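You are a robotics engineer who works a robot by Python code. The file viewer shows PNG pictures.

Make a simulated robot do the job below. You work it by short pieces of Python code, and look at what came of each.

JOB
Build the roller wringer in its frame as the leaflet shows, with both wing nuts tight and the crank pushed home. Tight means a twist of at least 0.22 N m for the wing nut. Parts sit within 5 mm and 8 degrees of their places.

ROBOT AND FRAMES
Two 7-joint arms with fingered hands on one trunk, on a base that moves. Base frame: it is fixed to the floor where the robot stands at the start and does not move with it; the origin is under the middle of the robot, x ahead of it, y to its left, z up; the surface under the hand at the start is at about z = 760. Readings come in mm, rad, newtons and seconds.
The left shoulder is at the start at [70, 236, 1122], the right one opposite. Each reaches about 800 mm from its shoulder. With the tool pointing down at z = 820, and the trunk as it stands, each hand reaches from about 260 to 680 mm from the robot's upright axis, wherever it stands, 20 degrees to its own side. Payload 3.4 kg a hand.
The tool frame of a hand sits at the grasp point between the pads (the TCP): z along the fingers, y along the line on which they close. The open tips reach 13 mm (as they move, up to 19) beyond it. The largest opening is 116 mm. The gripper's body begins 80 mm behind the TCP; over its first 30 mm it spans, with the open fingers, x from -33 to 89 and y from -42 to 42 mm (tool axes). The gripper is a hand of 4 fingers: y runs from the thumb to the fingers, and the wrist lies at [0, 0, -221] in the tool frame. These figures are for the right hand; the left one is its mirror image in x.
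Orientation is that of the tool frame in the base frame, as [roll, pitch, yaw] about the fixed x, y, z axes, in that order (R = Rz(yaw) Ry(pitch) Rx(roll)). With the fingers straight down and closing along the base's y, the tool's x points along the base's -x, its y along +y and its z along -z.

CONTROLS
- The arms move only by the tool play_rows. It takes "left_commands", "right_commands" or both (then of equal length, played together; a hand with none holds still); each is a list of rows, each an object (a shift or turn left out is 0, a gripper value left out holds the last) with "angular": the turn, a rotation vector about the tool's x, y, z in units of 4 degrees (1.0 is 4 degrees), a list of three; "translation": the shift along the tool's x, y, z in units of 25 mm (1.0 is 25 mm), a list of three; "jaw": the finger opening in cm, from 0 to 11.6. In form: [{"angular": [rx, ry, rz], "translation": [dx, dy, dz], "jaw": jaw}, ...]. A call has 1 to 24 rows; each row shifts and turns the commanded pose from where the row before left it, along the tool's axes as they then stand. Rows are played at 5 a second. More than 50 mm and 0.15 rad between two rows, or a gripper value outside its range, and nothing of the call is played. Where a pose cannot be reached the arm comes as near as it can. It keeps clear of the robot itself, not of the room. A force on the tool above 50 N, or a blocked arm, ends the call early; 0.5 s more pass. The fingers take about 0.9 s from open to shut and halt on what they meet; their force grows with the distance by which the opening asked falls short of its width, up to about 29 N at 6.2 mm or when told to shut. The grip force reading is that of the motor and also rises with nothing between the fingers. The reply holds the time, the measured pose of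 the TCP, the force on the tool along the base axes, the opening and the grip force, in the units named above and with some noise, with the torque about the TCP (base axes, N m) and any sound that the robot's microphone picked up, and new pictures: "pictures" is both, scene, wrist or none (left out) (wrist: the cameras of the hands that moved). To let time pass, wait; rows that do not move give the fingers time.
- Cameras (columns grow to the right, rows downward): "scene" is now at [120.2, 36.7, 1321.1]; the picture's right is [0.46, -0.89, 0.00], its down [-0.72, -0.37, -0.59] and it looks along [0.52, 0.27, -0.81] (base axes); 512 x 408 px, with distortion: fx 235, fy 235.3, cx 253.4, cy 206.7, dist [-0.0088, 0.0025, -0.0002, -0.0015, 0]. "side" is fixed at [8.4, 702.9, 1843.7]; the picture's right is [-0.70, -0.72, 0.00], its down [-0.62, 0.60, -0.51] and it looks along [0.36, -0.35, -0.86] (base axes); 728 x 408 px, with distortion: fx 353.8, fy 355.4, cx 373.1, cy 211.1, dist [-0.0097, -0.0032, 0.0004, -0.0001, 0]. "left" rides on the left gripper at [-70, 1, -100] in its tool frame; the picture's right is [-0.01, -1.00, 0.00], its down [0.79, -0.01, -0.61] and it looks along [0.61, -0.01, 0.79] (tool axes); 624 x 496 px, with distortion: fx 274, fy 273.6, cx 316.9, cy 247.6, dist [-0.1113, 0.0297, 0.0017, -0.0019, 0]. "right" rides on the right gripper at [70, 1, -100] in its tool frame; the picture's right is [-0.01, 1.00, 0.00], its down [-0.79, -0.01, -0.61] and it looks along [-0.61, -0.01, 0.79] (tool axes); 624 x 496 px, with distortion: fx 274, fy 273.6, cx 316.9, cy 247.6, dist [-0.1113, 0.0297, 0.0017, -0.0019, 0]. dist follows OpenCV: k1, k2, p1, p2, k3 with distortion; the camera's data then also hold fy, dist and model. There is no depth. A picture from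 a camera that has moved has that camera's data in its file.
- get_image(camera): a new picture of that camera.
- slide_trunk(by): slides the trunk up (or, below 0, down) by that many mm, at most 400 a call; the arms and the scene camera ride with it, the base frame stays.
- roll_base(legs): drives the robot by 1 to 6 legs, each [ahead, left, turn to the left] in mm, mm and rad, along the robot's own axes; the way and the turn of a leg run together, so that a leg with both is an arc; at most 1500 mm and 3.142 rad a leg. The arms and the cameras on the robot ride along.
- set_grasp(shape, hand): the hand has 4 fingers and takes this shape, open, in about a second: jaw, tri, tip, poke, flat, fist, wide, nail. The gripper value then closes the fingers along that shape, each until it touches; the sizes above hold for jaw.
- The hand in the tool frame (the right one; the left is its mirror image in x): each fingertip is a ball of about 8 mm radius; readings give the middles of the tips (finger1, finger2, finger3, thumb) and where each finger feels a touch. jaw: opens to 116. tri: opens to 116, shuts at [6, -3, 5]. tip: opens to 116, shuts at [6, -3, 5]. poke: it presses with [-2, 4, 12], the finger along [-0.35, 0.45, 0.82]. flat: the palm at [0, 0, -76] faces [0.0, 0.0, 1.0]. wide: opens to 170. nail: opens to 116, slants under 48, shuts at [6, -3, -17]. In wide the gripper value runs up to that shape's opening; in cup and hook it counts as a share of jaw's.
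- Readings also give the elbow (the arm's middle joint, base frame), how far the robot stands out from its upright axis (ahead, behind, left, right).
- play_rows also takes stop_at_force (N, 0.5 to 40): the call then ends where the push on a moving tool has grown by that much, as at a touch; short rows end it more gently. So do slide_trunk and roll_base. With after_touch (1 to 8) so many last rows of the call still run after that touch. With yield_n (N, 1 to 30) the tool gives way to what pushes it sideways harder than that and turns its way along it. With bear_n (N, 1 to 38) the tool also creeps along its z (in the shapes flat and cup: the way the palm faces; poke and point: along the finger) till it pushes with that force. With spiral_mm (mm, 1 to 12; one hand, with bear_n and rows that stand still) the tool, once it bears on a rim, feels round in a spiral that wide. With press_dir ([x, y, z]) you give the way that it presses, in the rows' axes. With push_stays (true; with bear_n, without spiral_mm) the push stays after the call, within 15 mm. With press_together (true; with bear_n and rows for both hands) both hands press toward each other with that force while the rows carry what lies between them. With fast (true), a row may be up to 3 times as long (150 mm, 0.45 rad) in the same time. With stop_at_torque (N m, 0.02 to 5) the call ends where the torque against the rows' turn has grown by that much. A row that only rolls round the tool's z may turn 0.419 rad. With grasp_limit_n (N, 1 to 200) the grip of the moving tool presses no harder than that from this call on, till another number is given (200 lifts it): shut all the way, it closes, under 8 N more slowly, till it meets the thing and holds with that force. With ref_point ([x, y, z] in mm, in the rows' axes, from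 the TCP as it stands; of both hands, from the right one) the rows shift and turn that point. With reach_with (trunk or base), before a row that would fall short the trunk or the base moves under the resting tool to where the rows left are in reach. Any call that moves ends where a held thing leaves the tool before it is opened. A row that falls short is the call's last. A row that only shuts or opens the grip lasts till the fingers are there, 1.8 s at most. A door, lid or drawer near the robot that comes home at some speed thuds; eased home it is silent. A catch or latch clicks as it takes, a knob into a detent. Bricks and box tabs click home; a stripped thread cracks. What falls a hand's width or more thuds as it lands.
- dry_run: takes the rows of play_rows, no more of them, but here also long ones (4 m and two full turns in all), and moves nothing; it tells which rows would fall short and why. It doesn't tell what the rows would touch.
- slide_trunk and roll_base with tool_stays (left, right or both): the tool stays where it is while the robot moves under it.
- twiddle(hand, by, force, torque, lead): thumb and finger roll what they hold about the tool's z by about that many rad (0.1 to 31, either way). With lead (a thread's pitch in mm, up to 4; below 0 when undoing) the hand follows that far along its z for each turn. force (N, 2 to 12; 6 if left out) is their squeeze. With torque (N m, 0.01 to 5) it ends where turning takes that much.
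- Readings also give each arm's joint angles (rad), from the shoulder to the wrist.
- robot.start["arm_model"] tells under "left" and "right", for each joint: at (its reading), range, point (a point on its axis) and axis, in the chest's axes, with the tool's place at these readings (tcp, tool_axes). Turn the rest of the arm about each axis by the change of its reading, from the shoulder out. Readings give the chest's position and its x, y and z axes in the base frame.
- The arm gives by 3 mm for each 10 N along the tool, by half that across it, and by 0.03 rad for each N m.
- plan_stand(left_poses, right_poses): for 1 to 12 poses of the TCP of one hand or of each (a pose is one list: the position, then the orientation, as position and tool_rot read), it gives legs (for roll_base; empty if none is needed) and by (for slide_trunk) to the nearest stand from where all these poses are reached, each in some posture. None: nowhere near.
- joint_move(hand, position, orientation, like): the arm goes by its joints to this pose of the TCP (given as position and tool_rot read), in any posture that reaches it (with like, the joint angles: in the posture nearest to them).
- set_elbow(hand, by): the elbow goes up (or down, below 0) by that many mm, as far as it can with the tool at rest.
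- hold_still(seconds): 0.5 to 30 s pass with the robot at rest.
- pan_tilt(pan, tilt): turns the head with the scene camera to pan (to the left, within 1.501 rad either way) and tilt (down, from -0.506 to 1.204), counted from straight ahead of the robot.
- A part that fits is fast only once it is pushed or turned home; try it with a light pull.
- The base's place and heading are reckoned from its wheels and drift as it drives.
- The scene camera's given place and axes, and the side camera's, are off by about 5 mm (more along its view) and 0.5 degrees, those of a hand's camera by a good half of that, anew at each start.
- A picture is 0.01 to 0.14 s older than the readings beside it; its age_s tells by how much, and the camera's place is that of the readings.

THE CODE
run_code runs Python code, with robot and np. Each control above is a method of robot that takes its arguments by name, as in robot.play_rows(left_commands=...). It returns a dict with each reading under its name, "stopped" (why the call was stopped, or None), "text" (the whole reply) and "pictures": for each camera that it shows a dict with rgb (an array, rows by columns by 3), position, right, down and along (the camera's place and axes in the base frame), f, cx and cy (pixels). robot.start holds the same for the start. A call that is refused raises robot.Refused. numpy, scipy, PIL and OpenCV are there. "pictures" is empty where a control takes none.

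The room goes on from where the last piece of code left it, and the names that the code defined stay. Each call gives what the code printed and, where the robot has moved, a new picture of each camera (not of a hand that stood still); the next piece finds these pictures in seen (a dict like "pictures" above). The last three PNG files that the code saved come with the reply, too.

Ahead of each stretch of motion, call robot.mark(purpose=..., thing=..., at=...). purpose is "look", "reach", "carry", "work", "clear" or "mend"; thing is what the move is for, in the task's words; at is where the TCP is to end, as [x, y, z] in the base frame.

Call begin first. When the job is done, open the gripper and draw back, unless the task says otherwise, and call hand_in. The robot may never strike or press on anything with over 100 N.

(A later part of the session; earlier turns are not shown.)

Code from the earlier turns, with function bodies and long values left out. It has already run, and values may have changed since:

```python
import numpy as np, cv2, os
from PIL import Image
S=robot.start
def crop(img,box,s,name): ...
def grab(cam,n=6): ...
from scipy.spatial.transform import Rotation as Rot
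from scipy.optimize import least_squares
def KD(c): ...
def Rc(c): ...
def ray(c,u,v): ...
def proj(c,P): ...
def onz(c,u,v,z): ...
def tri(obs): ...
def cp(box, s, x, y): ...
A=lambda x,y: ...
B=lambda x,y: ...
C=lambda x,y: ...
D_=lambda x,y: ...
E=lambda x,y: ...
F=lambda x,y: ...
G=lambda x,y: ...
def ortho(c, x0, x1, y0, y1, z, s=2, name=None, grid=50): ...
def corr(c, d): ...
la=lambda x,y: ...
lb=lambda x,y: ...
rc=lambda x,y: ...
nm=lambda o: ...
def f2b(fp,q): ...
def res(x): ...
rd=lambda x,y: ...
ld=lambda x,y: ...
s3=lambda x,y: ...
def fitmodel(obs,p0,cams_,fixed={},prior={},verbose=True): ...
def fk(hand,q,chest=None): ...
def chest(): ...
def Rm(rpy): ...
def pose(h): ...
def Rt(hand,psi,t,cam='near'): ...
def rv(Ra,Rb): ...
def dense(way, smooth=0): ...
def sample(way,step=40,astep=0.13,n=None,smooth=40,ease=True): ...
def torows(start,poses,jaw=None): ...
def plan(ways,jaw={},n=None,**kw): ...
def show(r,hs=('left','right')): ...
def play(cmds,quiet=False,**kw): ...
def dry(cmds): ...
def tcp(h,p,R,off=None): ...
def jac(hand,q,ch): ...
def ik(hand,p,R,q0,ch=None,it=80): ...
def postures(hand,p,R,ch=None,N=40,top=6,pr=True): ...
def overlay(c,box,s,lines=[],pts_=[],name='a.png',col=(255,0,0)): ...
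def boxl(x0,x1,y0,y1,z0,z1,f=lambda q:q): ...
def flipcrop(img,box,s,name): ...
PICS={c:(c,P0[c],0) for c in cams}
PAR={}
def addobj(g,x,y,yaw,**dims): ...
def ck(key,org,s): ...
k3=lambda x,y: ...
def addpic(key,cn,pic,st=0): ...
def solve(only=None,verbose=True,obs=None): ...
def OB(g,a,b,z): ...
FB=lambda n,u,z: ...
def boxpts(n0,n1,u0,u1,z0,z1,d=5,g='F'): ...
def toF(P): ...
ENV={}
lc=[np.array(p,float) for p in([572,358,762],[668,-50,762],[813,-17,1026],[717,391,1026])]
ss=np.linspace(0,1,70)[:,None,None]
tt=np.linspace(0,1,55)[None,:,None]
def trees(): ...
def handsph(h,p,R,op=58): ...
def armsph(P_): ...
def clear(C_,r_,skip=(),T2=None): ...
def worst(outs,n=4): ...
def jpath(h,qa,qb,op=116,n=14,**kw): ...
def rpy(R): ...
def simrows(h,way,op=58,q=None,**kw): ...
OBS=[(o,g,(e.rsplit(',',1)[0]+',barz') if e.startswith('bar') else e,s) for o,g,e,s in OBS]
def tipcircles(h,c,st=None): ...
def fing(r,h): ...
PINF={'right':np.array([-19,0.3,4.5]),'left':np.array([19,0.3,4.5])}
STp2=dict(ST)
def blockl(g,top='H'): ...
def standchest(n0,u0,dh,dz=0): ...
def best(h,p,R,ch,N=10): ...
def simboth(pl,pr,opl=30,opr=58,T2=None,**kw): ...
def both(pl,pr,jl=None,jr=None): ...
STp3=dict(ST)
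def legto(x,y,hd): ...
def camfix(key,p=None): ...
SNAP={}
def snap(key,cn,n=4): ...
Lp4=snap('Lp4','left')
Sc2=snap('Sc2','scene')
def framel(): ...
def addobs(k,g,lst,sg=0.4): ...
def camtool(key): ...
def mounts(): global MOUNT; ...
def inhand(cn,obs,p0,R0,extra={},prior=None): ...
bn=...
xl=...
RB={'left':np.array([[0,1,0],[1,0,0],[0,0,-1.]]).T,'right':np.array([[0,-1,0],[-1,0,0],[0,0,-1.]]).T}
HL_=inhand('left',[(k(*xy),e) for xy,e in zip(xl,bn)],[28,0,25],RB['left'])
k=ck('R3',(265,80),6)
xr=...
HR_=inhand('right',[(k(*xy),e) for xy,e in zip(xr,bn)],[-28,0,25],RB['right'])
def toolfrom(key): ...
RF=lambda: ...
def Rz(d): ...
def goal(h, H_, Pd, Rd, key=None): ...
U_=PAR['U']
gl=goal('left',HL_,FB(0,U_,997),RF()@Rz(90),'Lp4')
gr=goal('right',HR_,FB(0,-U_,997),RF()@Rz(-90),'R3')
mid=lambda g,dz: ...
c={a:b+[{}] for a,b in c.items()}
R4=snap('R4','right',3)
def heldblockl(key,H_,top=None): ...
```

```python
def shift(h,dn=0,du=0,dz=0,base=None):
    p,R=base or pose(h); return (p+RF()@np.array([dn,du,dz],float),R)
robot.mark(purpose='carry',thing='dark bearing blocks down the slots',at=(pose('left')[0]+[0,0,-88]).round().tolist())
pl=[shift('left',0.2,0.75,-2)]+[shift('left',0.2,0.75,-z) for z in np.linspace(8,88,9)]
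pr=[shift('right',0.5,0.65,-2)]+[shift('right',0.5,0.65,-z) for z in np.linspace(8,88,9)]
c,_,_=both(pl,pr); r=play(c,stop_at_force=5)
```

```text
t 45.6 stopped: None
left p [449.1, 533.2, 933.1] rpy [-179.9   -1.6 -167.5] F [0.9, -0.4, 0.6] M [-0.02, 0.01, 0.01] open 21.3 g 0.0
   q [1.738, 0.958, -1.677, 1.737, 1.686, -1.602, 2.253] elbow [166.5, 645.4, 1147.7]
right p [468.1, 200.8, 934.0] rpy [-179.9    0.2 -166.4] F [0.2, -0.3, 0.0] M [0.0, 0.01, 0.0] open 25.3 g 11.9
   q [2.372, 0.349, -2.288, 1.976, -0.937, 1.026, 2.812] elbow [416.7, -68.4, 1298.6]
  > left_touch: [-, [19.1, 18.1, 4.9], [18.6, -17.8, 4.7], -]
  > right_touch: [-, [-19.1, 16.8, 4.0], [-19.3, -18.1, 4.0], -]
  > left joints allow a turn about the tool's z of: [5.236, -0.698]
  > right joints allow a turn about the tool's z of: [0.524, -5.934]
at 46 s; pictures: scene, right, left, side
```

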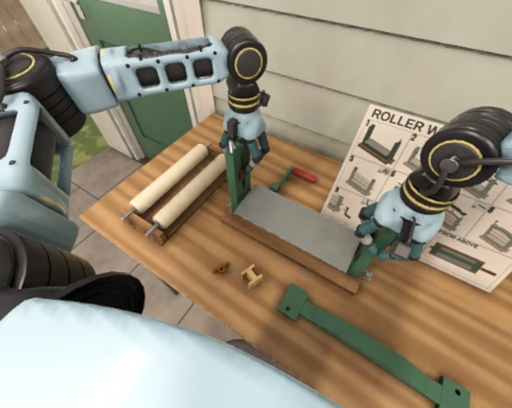

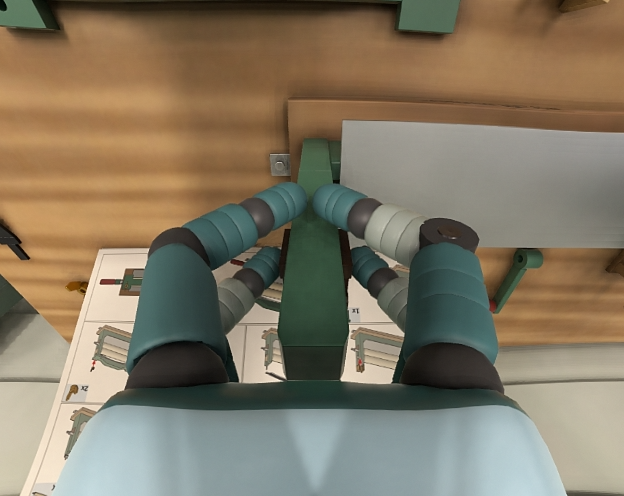

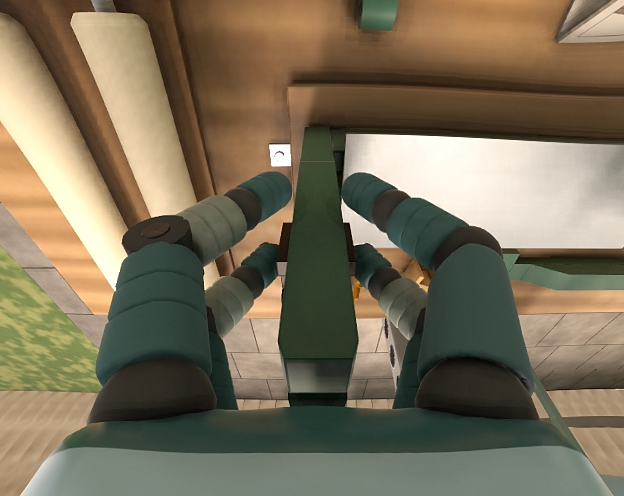

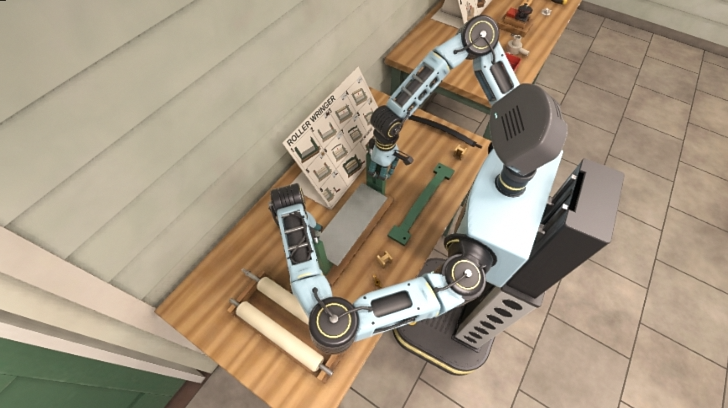

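```python
robot.mark(purpose='clear',thing='dark bearing blocks',at=pose('left')[0].round().tolist())
r=play({'left_commands':[{'jaw':5.6}],'right_commands':[{'jaw':5.6}]})
Sc3=snap('Sc3','scene'); Lp6=snap('Lp6','left',3); R5=snap('R5','right',3)
def seatl(su,z,H,h=None):
    a,b,ft,w=[PAR[k] for k in('a','b','ft','w')]; U=PAR['U']*su; f=lambda q:FB(*q)
    return boxl(-b,b,U+a-ft,U+a,z,z+H,f)+boxl(-b,b,U-a,U-a+ft,z,z+H,f)
SL=seatl(1,PAR['zs'],30.2)+seatl(-1,PAR['zs'],30.2)
a=overlay(camfix('Lp6'),(255,140,385,280),5,SL,name=None); b=overlay(camfix('R5'),(255,140,385,280),5,SL,name=None); Image.fromarray(np.hstack([a,b])).save('a.png')
overlay(camfix('Sc3'),(210,160,410,290),7,SL,name='b.png');
```

```text
t 47.9 stopped: None
left p [448.9, 533.5, 932.9] rpy [-179.9   -1.4 -167.5] F [0.1, 0.4, 0.5] M [-0.01, -0.01, -0.03] open 55.2 g 0.0
   q [1.737, 0.958, -1.677, 1.737, 1.684, -1.602, 2.251] elbow [166.5, 645.4, 1147.7]
right p [468.1, 201.0, 933.9] rpy [-179.9    0.2 -166.4] F [0.5, -0.6, -0.6] M [-0.01, -0.02, -0.01] open 55.2 g 0.1
   q [2.372, 0.349, -2.288, 1.976, -0.937, 1.026, 2.812] elbow [416.7, -68.4, 1298.6]
  > left_mean force: [0.35, -0.45, -0.08]
  > right_mean force: [0.01, 0.07, 0.08]
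  > left joints allow a turn about the tool's z of: [5.236, -0.698]
  > right joints allow a turn about the tool's z of: [0.524, -5.934]
at 48 s; pictures: scene, right, left, side, a.png, b.png
```

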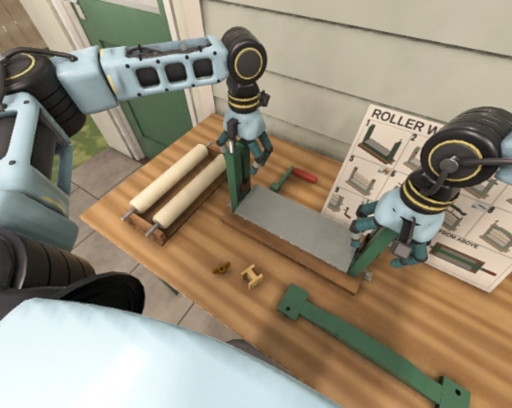

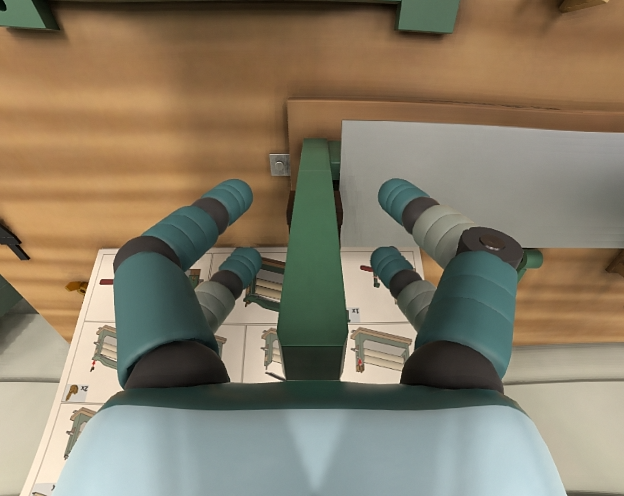

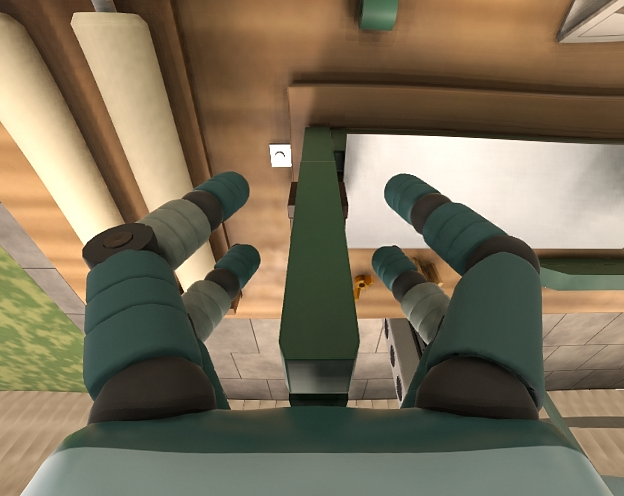

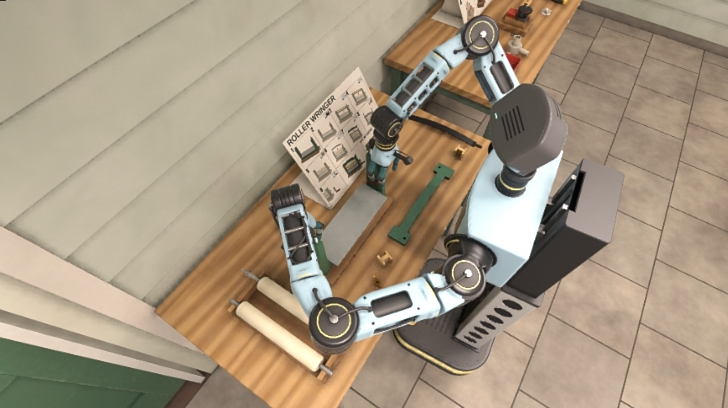

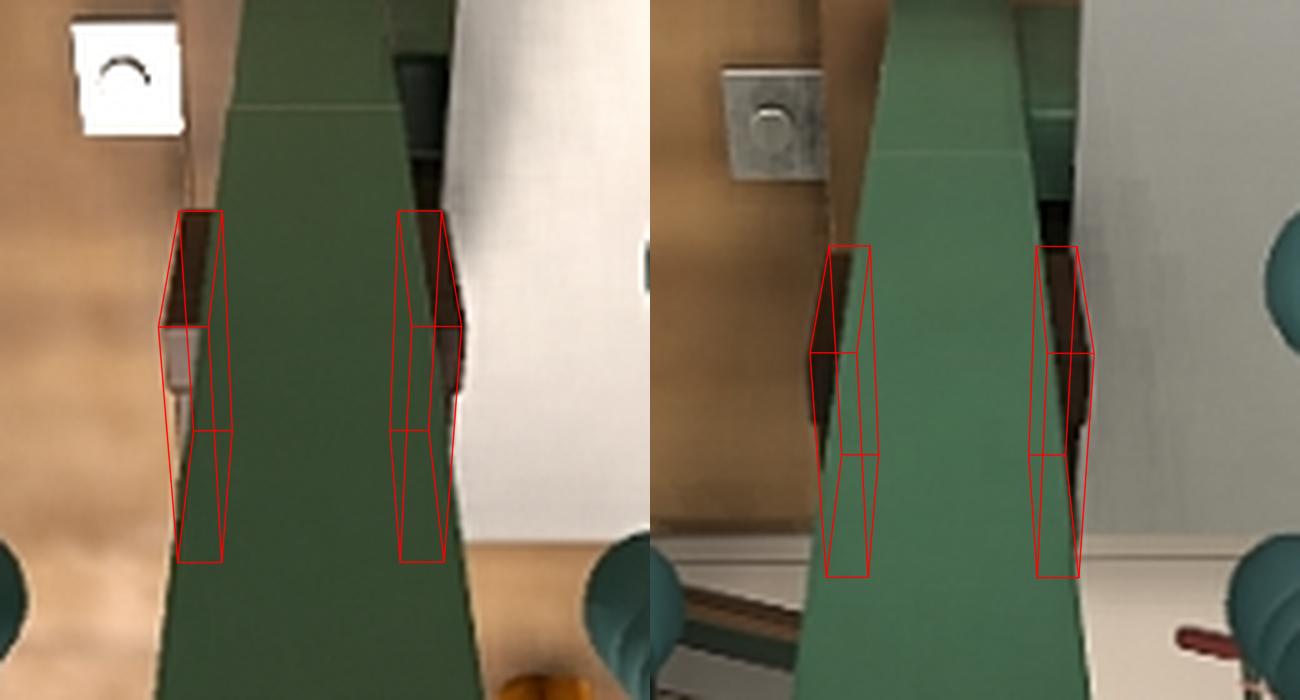

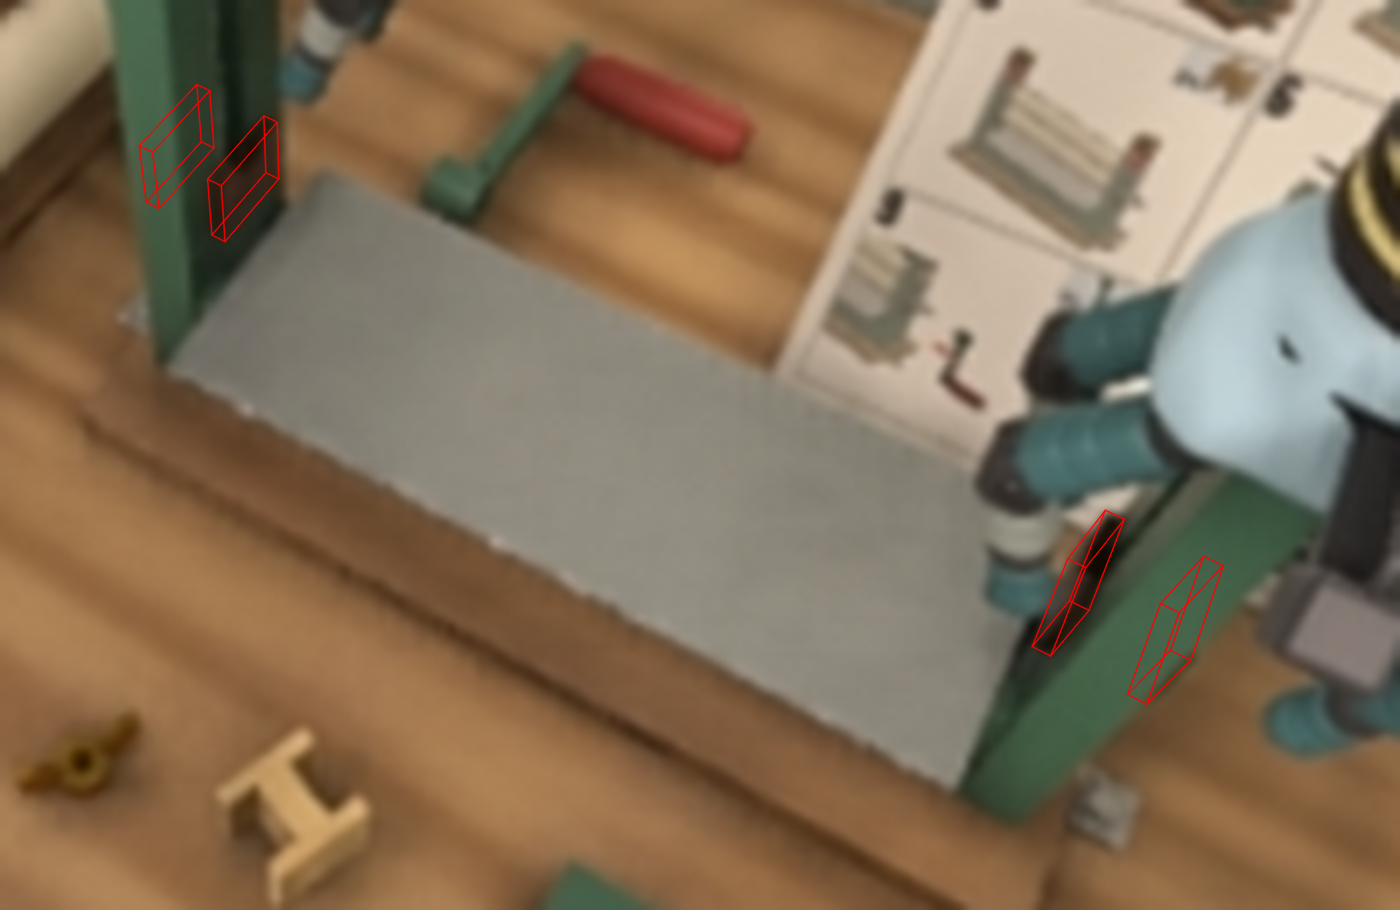

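```python
crop(Lp4['rgb'],(70,0,270,270),5,'a.png'); crop(Sc2['rgb'],(110,135,240,250),10,'b.png'); crop(R4['rgb'],(560,200,624,280),14,'c.png')
```

```text
at 48 s; pictures: a.png, b.png, c.png
```

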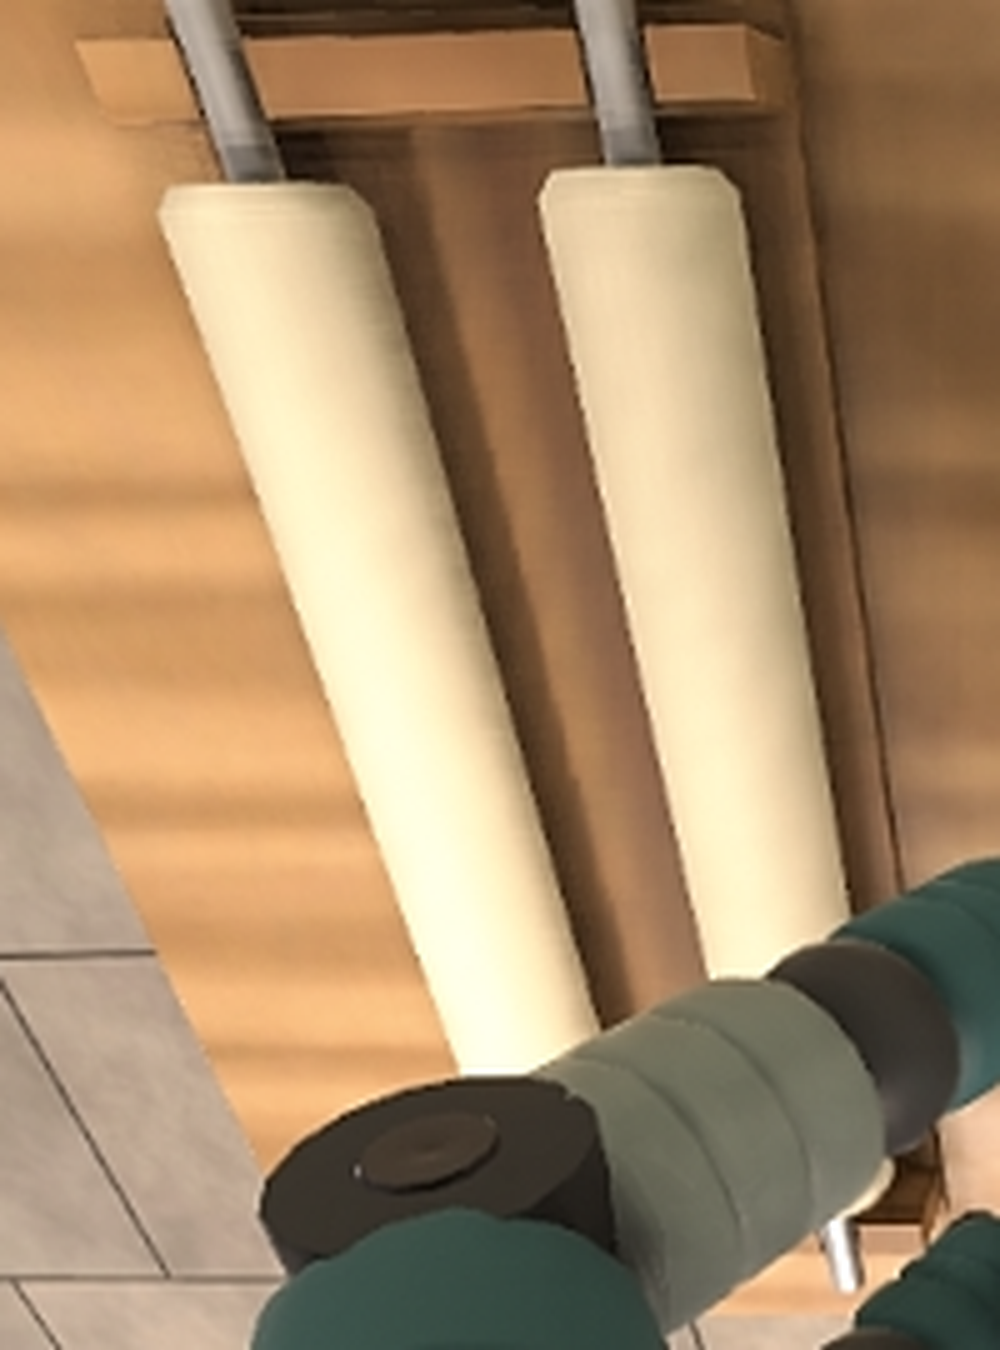

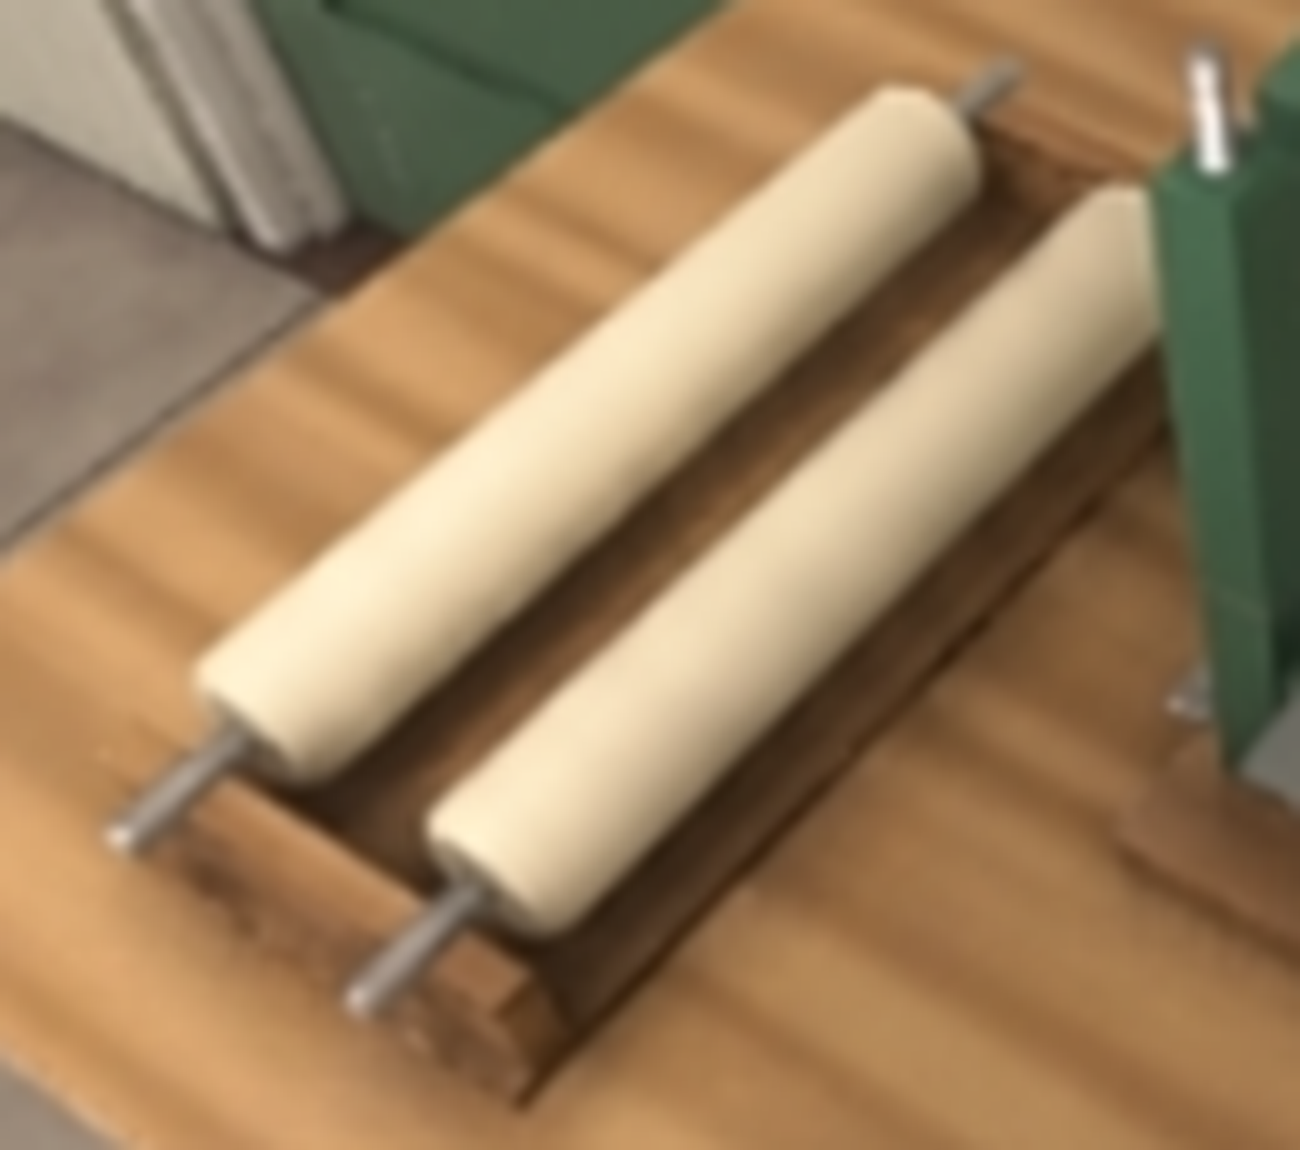

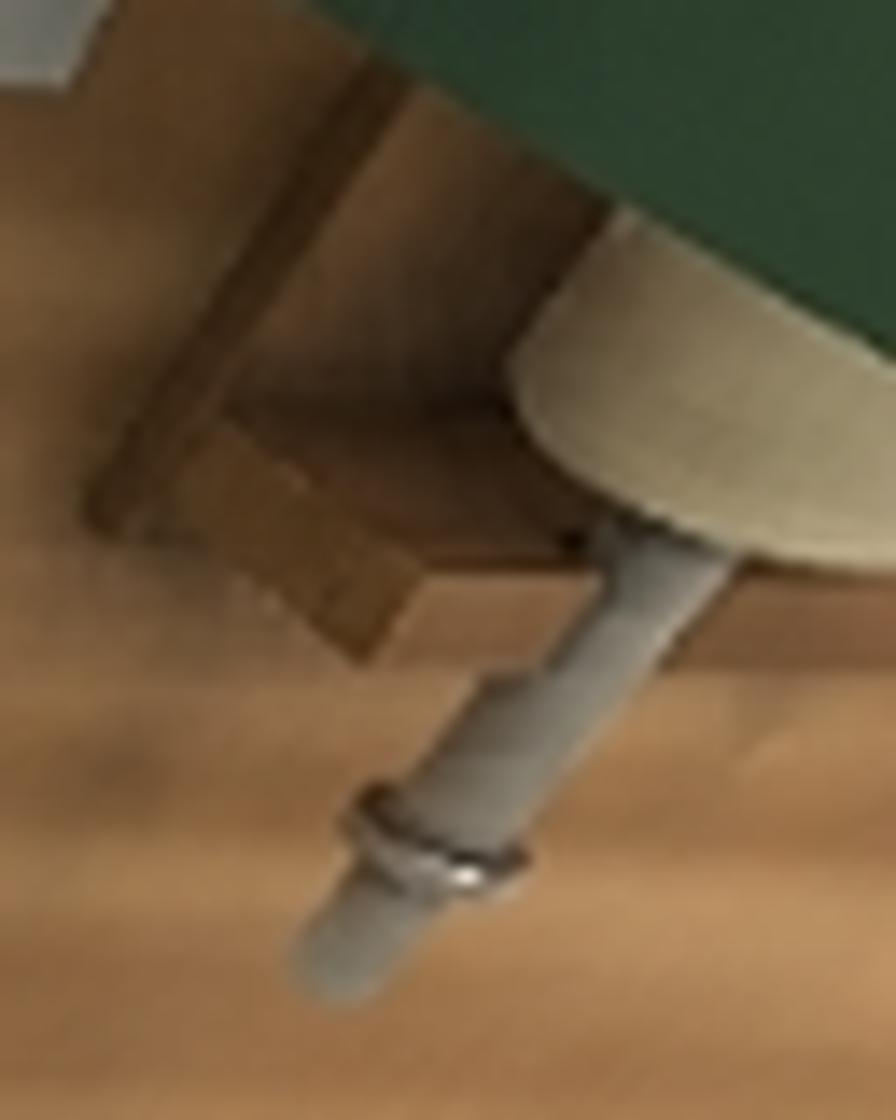

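```python
ka=ck('Lp4',(70,0),5); kb=ck('Sc2',(110,135),10); kc=ck('R4',(560,200),14); kd=lambda x,y:ck('R3',(500,80),5)(x-700,y); kF=ck('side',(200,170),6); kC=ck('left',(0,0),4.5)
CAM={k:camfix(k) for k in PICS}
def raydist(o,P0_,dirv):
    c,d=ray(CAM[o[0]],o[1],o[2]); nrm=np.cross(d,dirv); nrm/=np.linalg.norm(nrm); return abs((P0_-c)@nrm)
rp={1:[(kb(358,1000),'-S'),(ka(849,1283),'-S'),(kF(903,1047),'-S'),(kC(955,985),'-S'),(kF(258,597),'T'),(kd(1013,812),'T'),(kc(335,968),'T'),(kF(283,615),'Cc'),(kd(1043,768),'Cc'),(kc(435,845),'Cc'),(kb(485,892),'-B'),(kF(832,998),'-B')],
2:[(kb(120,838),'-S'),(kF(790,1218),'-S'),(kC(783,1020),'-S'),(kb(1012,68),'S'),(kF(183,783),'S'),(kC(165,32),'S'),(kd(1280,733),'S'),(kb(247,735),'-B'),(kF(718,1172),'-B')]}
re_={1:[ka(541,215),ka(708,978),ka(743,215),ka(850,915),kC(463,155),kC(862,915),kC(615,135),kC(960,880),kb(440,808),kb(1095,200),kb(575,912),kb(1155,337)],
2:[ka(163,220),ka(460,1075),ka(380,230),ka(600,1035),kC(222,235),kC(605,830),kC(383,215),kC(697,775),kb(205,660),kb(868,100),kb(345,760),kb(970,195)]}
def rres(x):
    p=dict(zip(['S','T','Cc','B','r'],x[7:])); r=[]
    for i in(1,2):
        n,u,yw=x[3*i-3:3*i]; P0_=FB(n,u,x[6]); dv=RF()@[np.cos(yw),np.sin(yw),0]
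        for o,e in rp[i]: r+=list(proj(CAM[o[0]],P0_+dv*eval(e,{},p))-o[1:])
        for o in re_[i]: r.append((raydist(o,P0_,dv)-p['r'])/1.0)
    return np.array(r)
sr=least_squares(rres,[-30,307,0,-30,395,0,800,186,215,197,143,21],loss='soft_l1',f_scale=0.5); print(sr.x,np.degrees(sr.x[[2,5]])); print(sr.fun.round(1))
RO=dict(zip(['n1','u1','y1','n2','u2','y2','z','S','T','Cc','B','r'],sr.x))
def cyl(cam,P0_,dv,s0,s1,r):
    e1=np.cross(dv,[0,0,1.]) if abs(dv[2])<0.9 else np.cross(dv,[1.,0,0]); e1/=np.linalg.norm(e1); e2=np.cross(dv,e1)
    L=[[P0_+dv*s+r*(np.cos(a)*e1+np.sin(a)*e2) for a in np.linspace(0,2*np.pi,25)] for s in(s0,s1)]
    v=cam['position']-P0_; v=v-dv*(v@dv); D=np.linalg.norm(v); v/=D; w=np.cross(dv,v); ca=min(1,r/D)
    for sg in(-1,1):
        o=r*(v*ca+sg*w*np.sqrt(1-ca*ca)); L.append([P0_+dv*s0+o,P0_+dv*s1+o])
    return L
def rollerl(cam,P0_,dv,drive):
    L=cyl(cam,P0_,dv,-RO['B'],RO['B'],RO['r'])+cyl(cam,P0_,dv,-RO['S'],-RO['B'],6)+cyl(cam,P0_,dv,RO['B'],RO['Cc'] if drive else RO['S'],6)
    if drive: L+=cyl(cam,P0_,dv,RO['Cc'],RO['T'],4.5)
    return L
def rack(cam): return sum([rollerl(cam,FB(RO['n%d'%i],RO['u%d'%i],RO['z']),RF()@[np.cos(RO['y%d'%i]),np.sin(RO['y%d'%i]),0],i==1) for i in(1,2)],[])
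overlay(CAM['Lp4'],(70,0,270,270),5,rack(CAM['Lp4']),name='a.png');overlay(CAM['left'],(0,0,250,250),5.5,rack(CAM['left']),name='b.png');
```

```text
[-30.54 305.67  -0.   -29.81 396.07   0.   799.58 185.86 221.68 201.31 145.36  21.94] [-0.2   0.02]
[ 0.4  0.3  0.  -0.5  0.2  0.   0.   0.   0.6 -0.2 -0.5  0.3  0.2 -0.2  1.3  0.2 -1.   0.4 -0.  -0.3 -0.3 -0.4  0.4 -0.   1.   1.2  0.2  0.2 -0.2
 -0.5  0.6  0.1 -0.2 -0.7 -0.8  0.2  0.6  0.3 -0.   0.7 -0.2  0.2 -0.1  0.4  0.6 -0.8  1.2 -0.1 -0.4  0.9  0.   0.  -0.  -0.4 -0.6  1.1  1.3 -0.1
 -0.6 -1.1  1.5  0.  -0.2  0.6 -0.2 -0.9]
at 48 s; pictures: a.png, b.png
```

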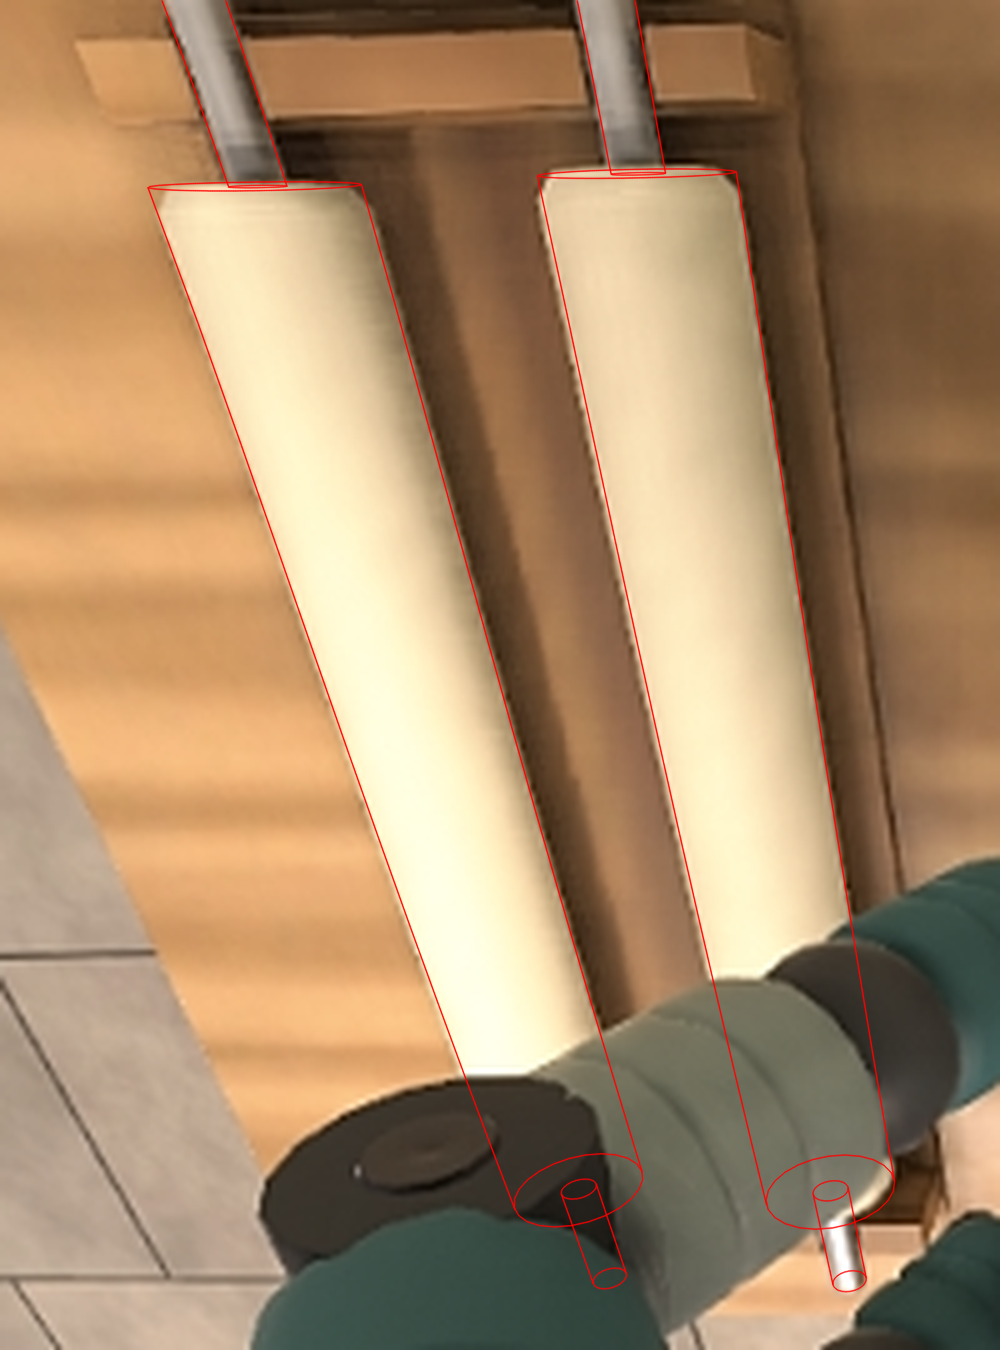

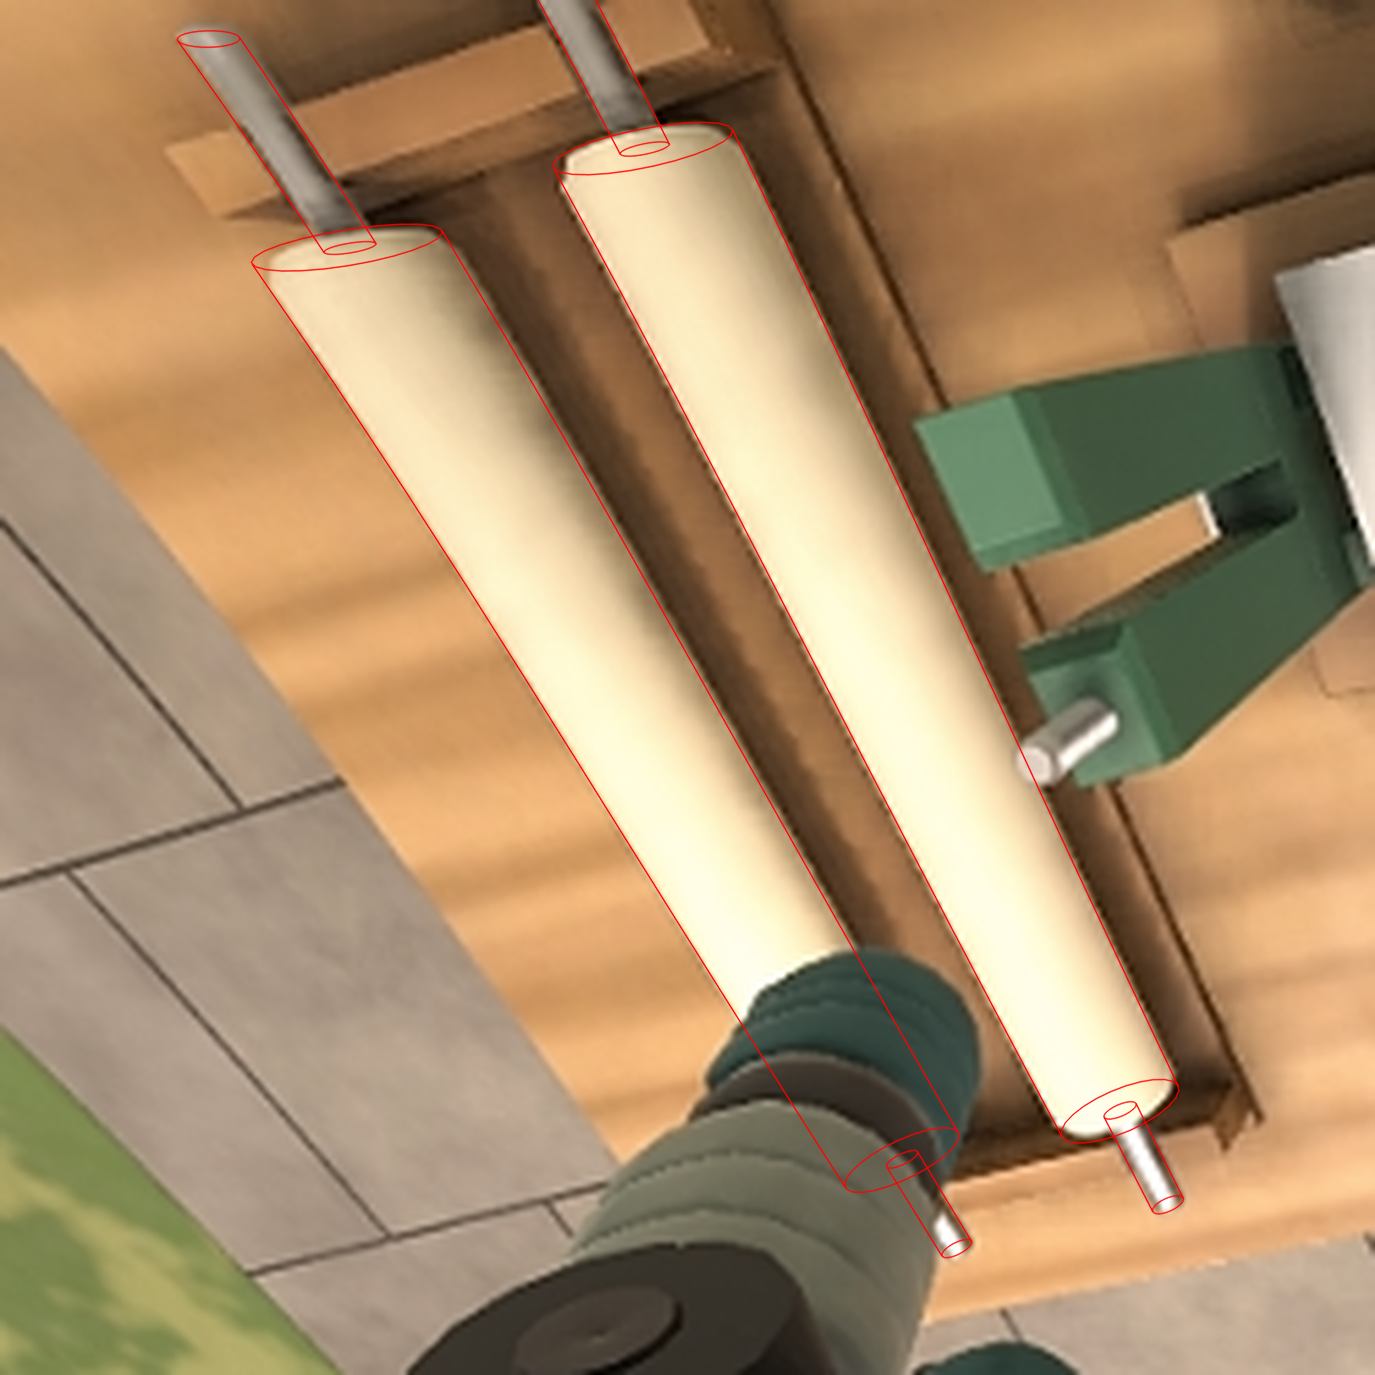

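```python
YAW=np.degrees(PAR['F.yaw']); U_=PAR['U']
def cylpts(P0_,dv,s0,s1,r,d=5):
    e1=np.cross(dv,[0,0,1.]); e1/=np.linalg.norm(e1); e2=np.cross(dv,e1)
    return np.array([P0_+dv*s+r*(np.cos(a)*e1+np.sin(a)*e2) for s in np.arange(s0,s1+.1,d) for a in np.linspace(0,2*np.pi,max(6,int(6.3*r/d)),endpoint=False)])
N_=RF()[:,0]; Uv=RF()[:,1]
ENV.clear()
ENV['postL']=np.r_[boxpts(-32,32,U_-11.2,U_+11.2,780,992,3),boxpts(-25,-17,U_-4,U_+4,992,1020.5,3)]
ENV['postR']=np.r_[boxpts(-32,32,-U_-11.2,-U_+11.2,780,992,3),boxpts(17,25,-U_-4,-U_+4,992,1020.5,3)]
ENV['plate']=np.r_[boxpts(-60,45,-146,146,830,844),boxpts(-66,66,-196,196,762,780)]
ENV['leaflet']=((lc[0]*(1-ss)+lc[1]*ss)*(1-tt)+(lc[3]*(1-ss)+lc[2]*ss)*tt).reshape(-1,3)
ENV['table']=boxpts(-283,300,-632,500,760,761,6)
ENV['rack']=np.r_[boxpts(-205,145,275,428,761,768,6),boxpts(-203,-187,280,423,761,800,5),boxpts(127,143,280,423,761,800,5)]
ENV['ro1']=cylpts(FB(-30,306,799.6),N_,-146,146,22); ENV['ro2']=cylpts(FB(-30,396,799.6),N_,-146,146,22)
ENV['L1']=boxpts(-17.5,17.5,-17.5,17.5,761,797,4,'L1');ENV['L2']=boxpts(-17.5,17.5,-17.5,17.5,761,797,4,'L2')
ENV['bar']=np.r_[boxpts(-168,-138,-400,-80,761,795),boxpts(-187,-119,-428,-383,761,774),boxpts(-187,-119,-97,-52,761,774)]
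ENV['spring']=boxpts(-228,132,-604,-568,761,786)
trees()
RL=Rt('left',YAW+180,0); gro=FB(-30,306,797.5)
p,R=pose('left')
pl=sample([pose('left'),(p+[0,0,105],R),(FB(-10,285,1045),RL),(gro+[0,0,75],RL)],smooth=50)
yL1=np.degrees(PAR['L1.yaw'])+90; RR=Rt('right',yL1,0); l1=OB('L1',0,-8.5,788.5)
p,R=pose('right')
pr=sample([pose('right'),(p+[0,0,105],R),(FB(-70,-280,1040),Rt('right',YAW+25,0)),tcp('right',l1+[0,0,110],RR,PINF['right']),tcp('right',l1+[0,0,45],RR,PINF['right'])],smooth=50)
c,pl,pr=both(pl,pr,[None]*6+[64],[None]*10+[48]); simboth(pl,pr,opl=60,opr=55); rr=dry(c)
```

```text
ikerr [0.   0.01] arms apart 214 
 L [('postL', 12), ('ro1', 48), ('ro2', 56), ('rack', 92)] [ 1.67  1.38 -1.76  1.81  1.57 -1.47  1.92] 
 R [('postR', 14), ('L1', 33), ('spring', 41), ('table', 65)] [ 2.18  2.39 -2.17  2.42 -1.98  1.79  0.24]
17 rows; every row is in reach
left fingertips at the last pose, as now bent (base frame): [[370.0, 697.0, 868.0], [333.0, 688.0, 868.0], [349.0, 620.0, 869.0], [387.0, 628.0, 868.0]]
right fingertips at the last pose, as now bent (base frame): [[386.0, -221.0, 831.0], [378.0, -184.0, 832.0], [449.0, -170.0, 832.0], [456.0, -207.0, 831.0]]
at 48 s; pictures: scene, side
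```

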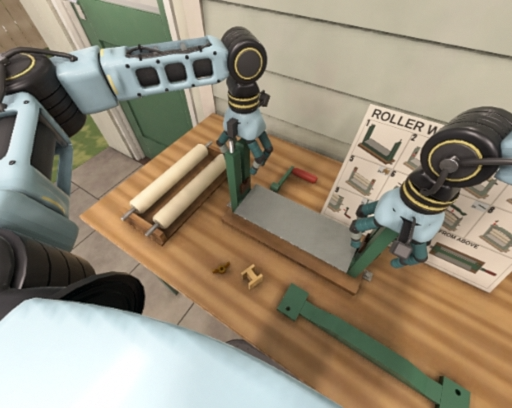

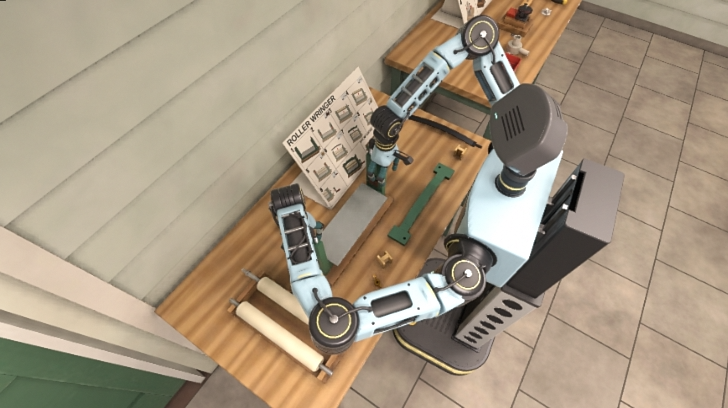

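```python
p,R=pose('right')
pr=sample([pose('right'),(p+[0,0,105],R),(FB(-25,-270,1035),Rt('right',YAW+15,0)),(FB(-80,-480,930),Rt('right',YAW+65,0)),tcp('right',l1+[0,0,85],RR,PINF['right']),tcp('right',l1+[0,0,45],RR,PINF['right'])],smooth=50)
pl=sample([pose('left'),(pose('left')[0]+[0,0,105],pose('left')[1]),(FB(-10,285,1045),RL),(gro+[0,0,75],RL)],smooth=50)
c,pl,pr=both(pl,pr,[None]*6+[64],[None]*10+[48]); simboth(pl,pr,opl=60,opr=55); rr=dry(c)
if 'every row' in rr['text']:
    robot.mark(purpose='reach',thing='drive roller (left hand) and light bearing block (right hand)',at=(gro+[0,0,75]).round().tolist())
    r=play(c)
    Lp7=snap('Lp7','left',3); R6=snap('R6','right',3)
    overlay(camfix('Lp7'),(150,0,480,400),3.4,rack(camfix('Lp7')),name='a.png'); overlay(camfix('R6'),(245,130,395,290),8,blockl('L1','HL'),name='b.png')
```

```text
ikerr [0. 0.] arms apart 214 
 L [('postL', 12), ('ro1', 48), ('ro2', 56), ('rack', 92)] [ 1.67  1.38 -1.76  1.81  1.57 -1.47  1.92] 
 R [('postR', 14), ('L1', 33), ('spring', 41), ('table', 65)] [ 2.29  2.45 -2.22  2.42 -2.03  1.88  0.2 ]
17 rows; every row is in reach
left fingertips at the last pose, as now bent (base frame): [[370.0, 697.0, 868.0], [333.0, 688.0, 868.0], [349.0, 620.0, 869.0], [387.0, 628.0, 868.0]]
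right fingertips at the last pose, as now bent (base frame): [[387.0, -221.0, 831.0], [378.0, -183.0, 832.0], [449.0, -170.0, 832.0], [456.0, -207.0, 831.0]]
t 52.5 stopped: None
left p [359.0, 657.0, 871.9] rpy [ 179.9    0.3 -167.1] F [0.2, -1.1, -0.2] M [0.02, 0.01, 0.04] open 63.2 g 0.1
   q [1.635, 1.388, -1.726, 1.827, 1.555, -1.475, 1.923] elbow [52.1, 664.8, 1125.3]
right p [419.0, -195.3, 835.4] rpy [180.    0.  -79.2] F [0.7, 0.3, -0.4] M [0.0, -0.01, -0.06] open 48.1 g 0.0
   q [1.894, 2.269, -2.025, 2.412, -1.859, 1.59, 0.309] elbow [135.0, -318.6, 1059.2]
  > left joints allow a turn about the tool's z of: [4.887, -1.047]
  > right joints allow a turn about the tool's z of: [2.793, -3.316]
at 52 s; pictures: scene, right, left, side, a.png, b.png
```

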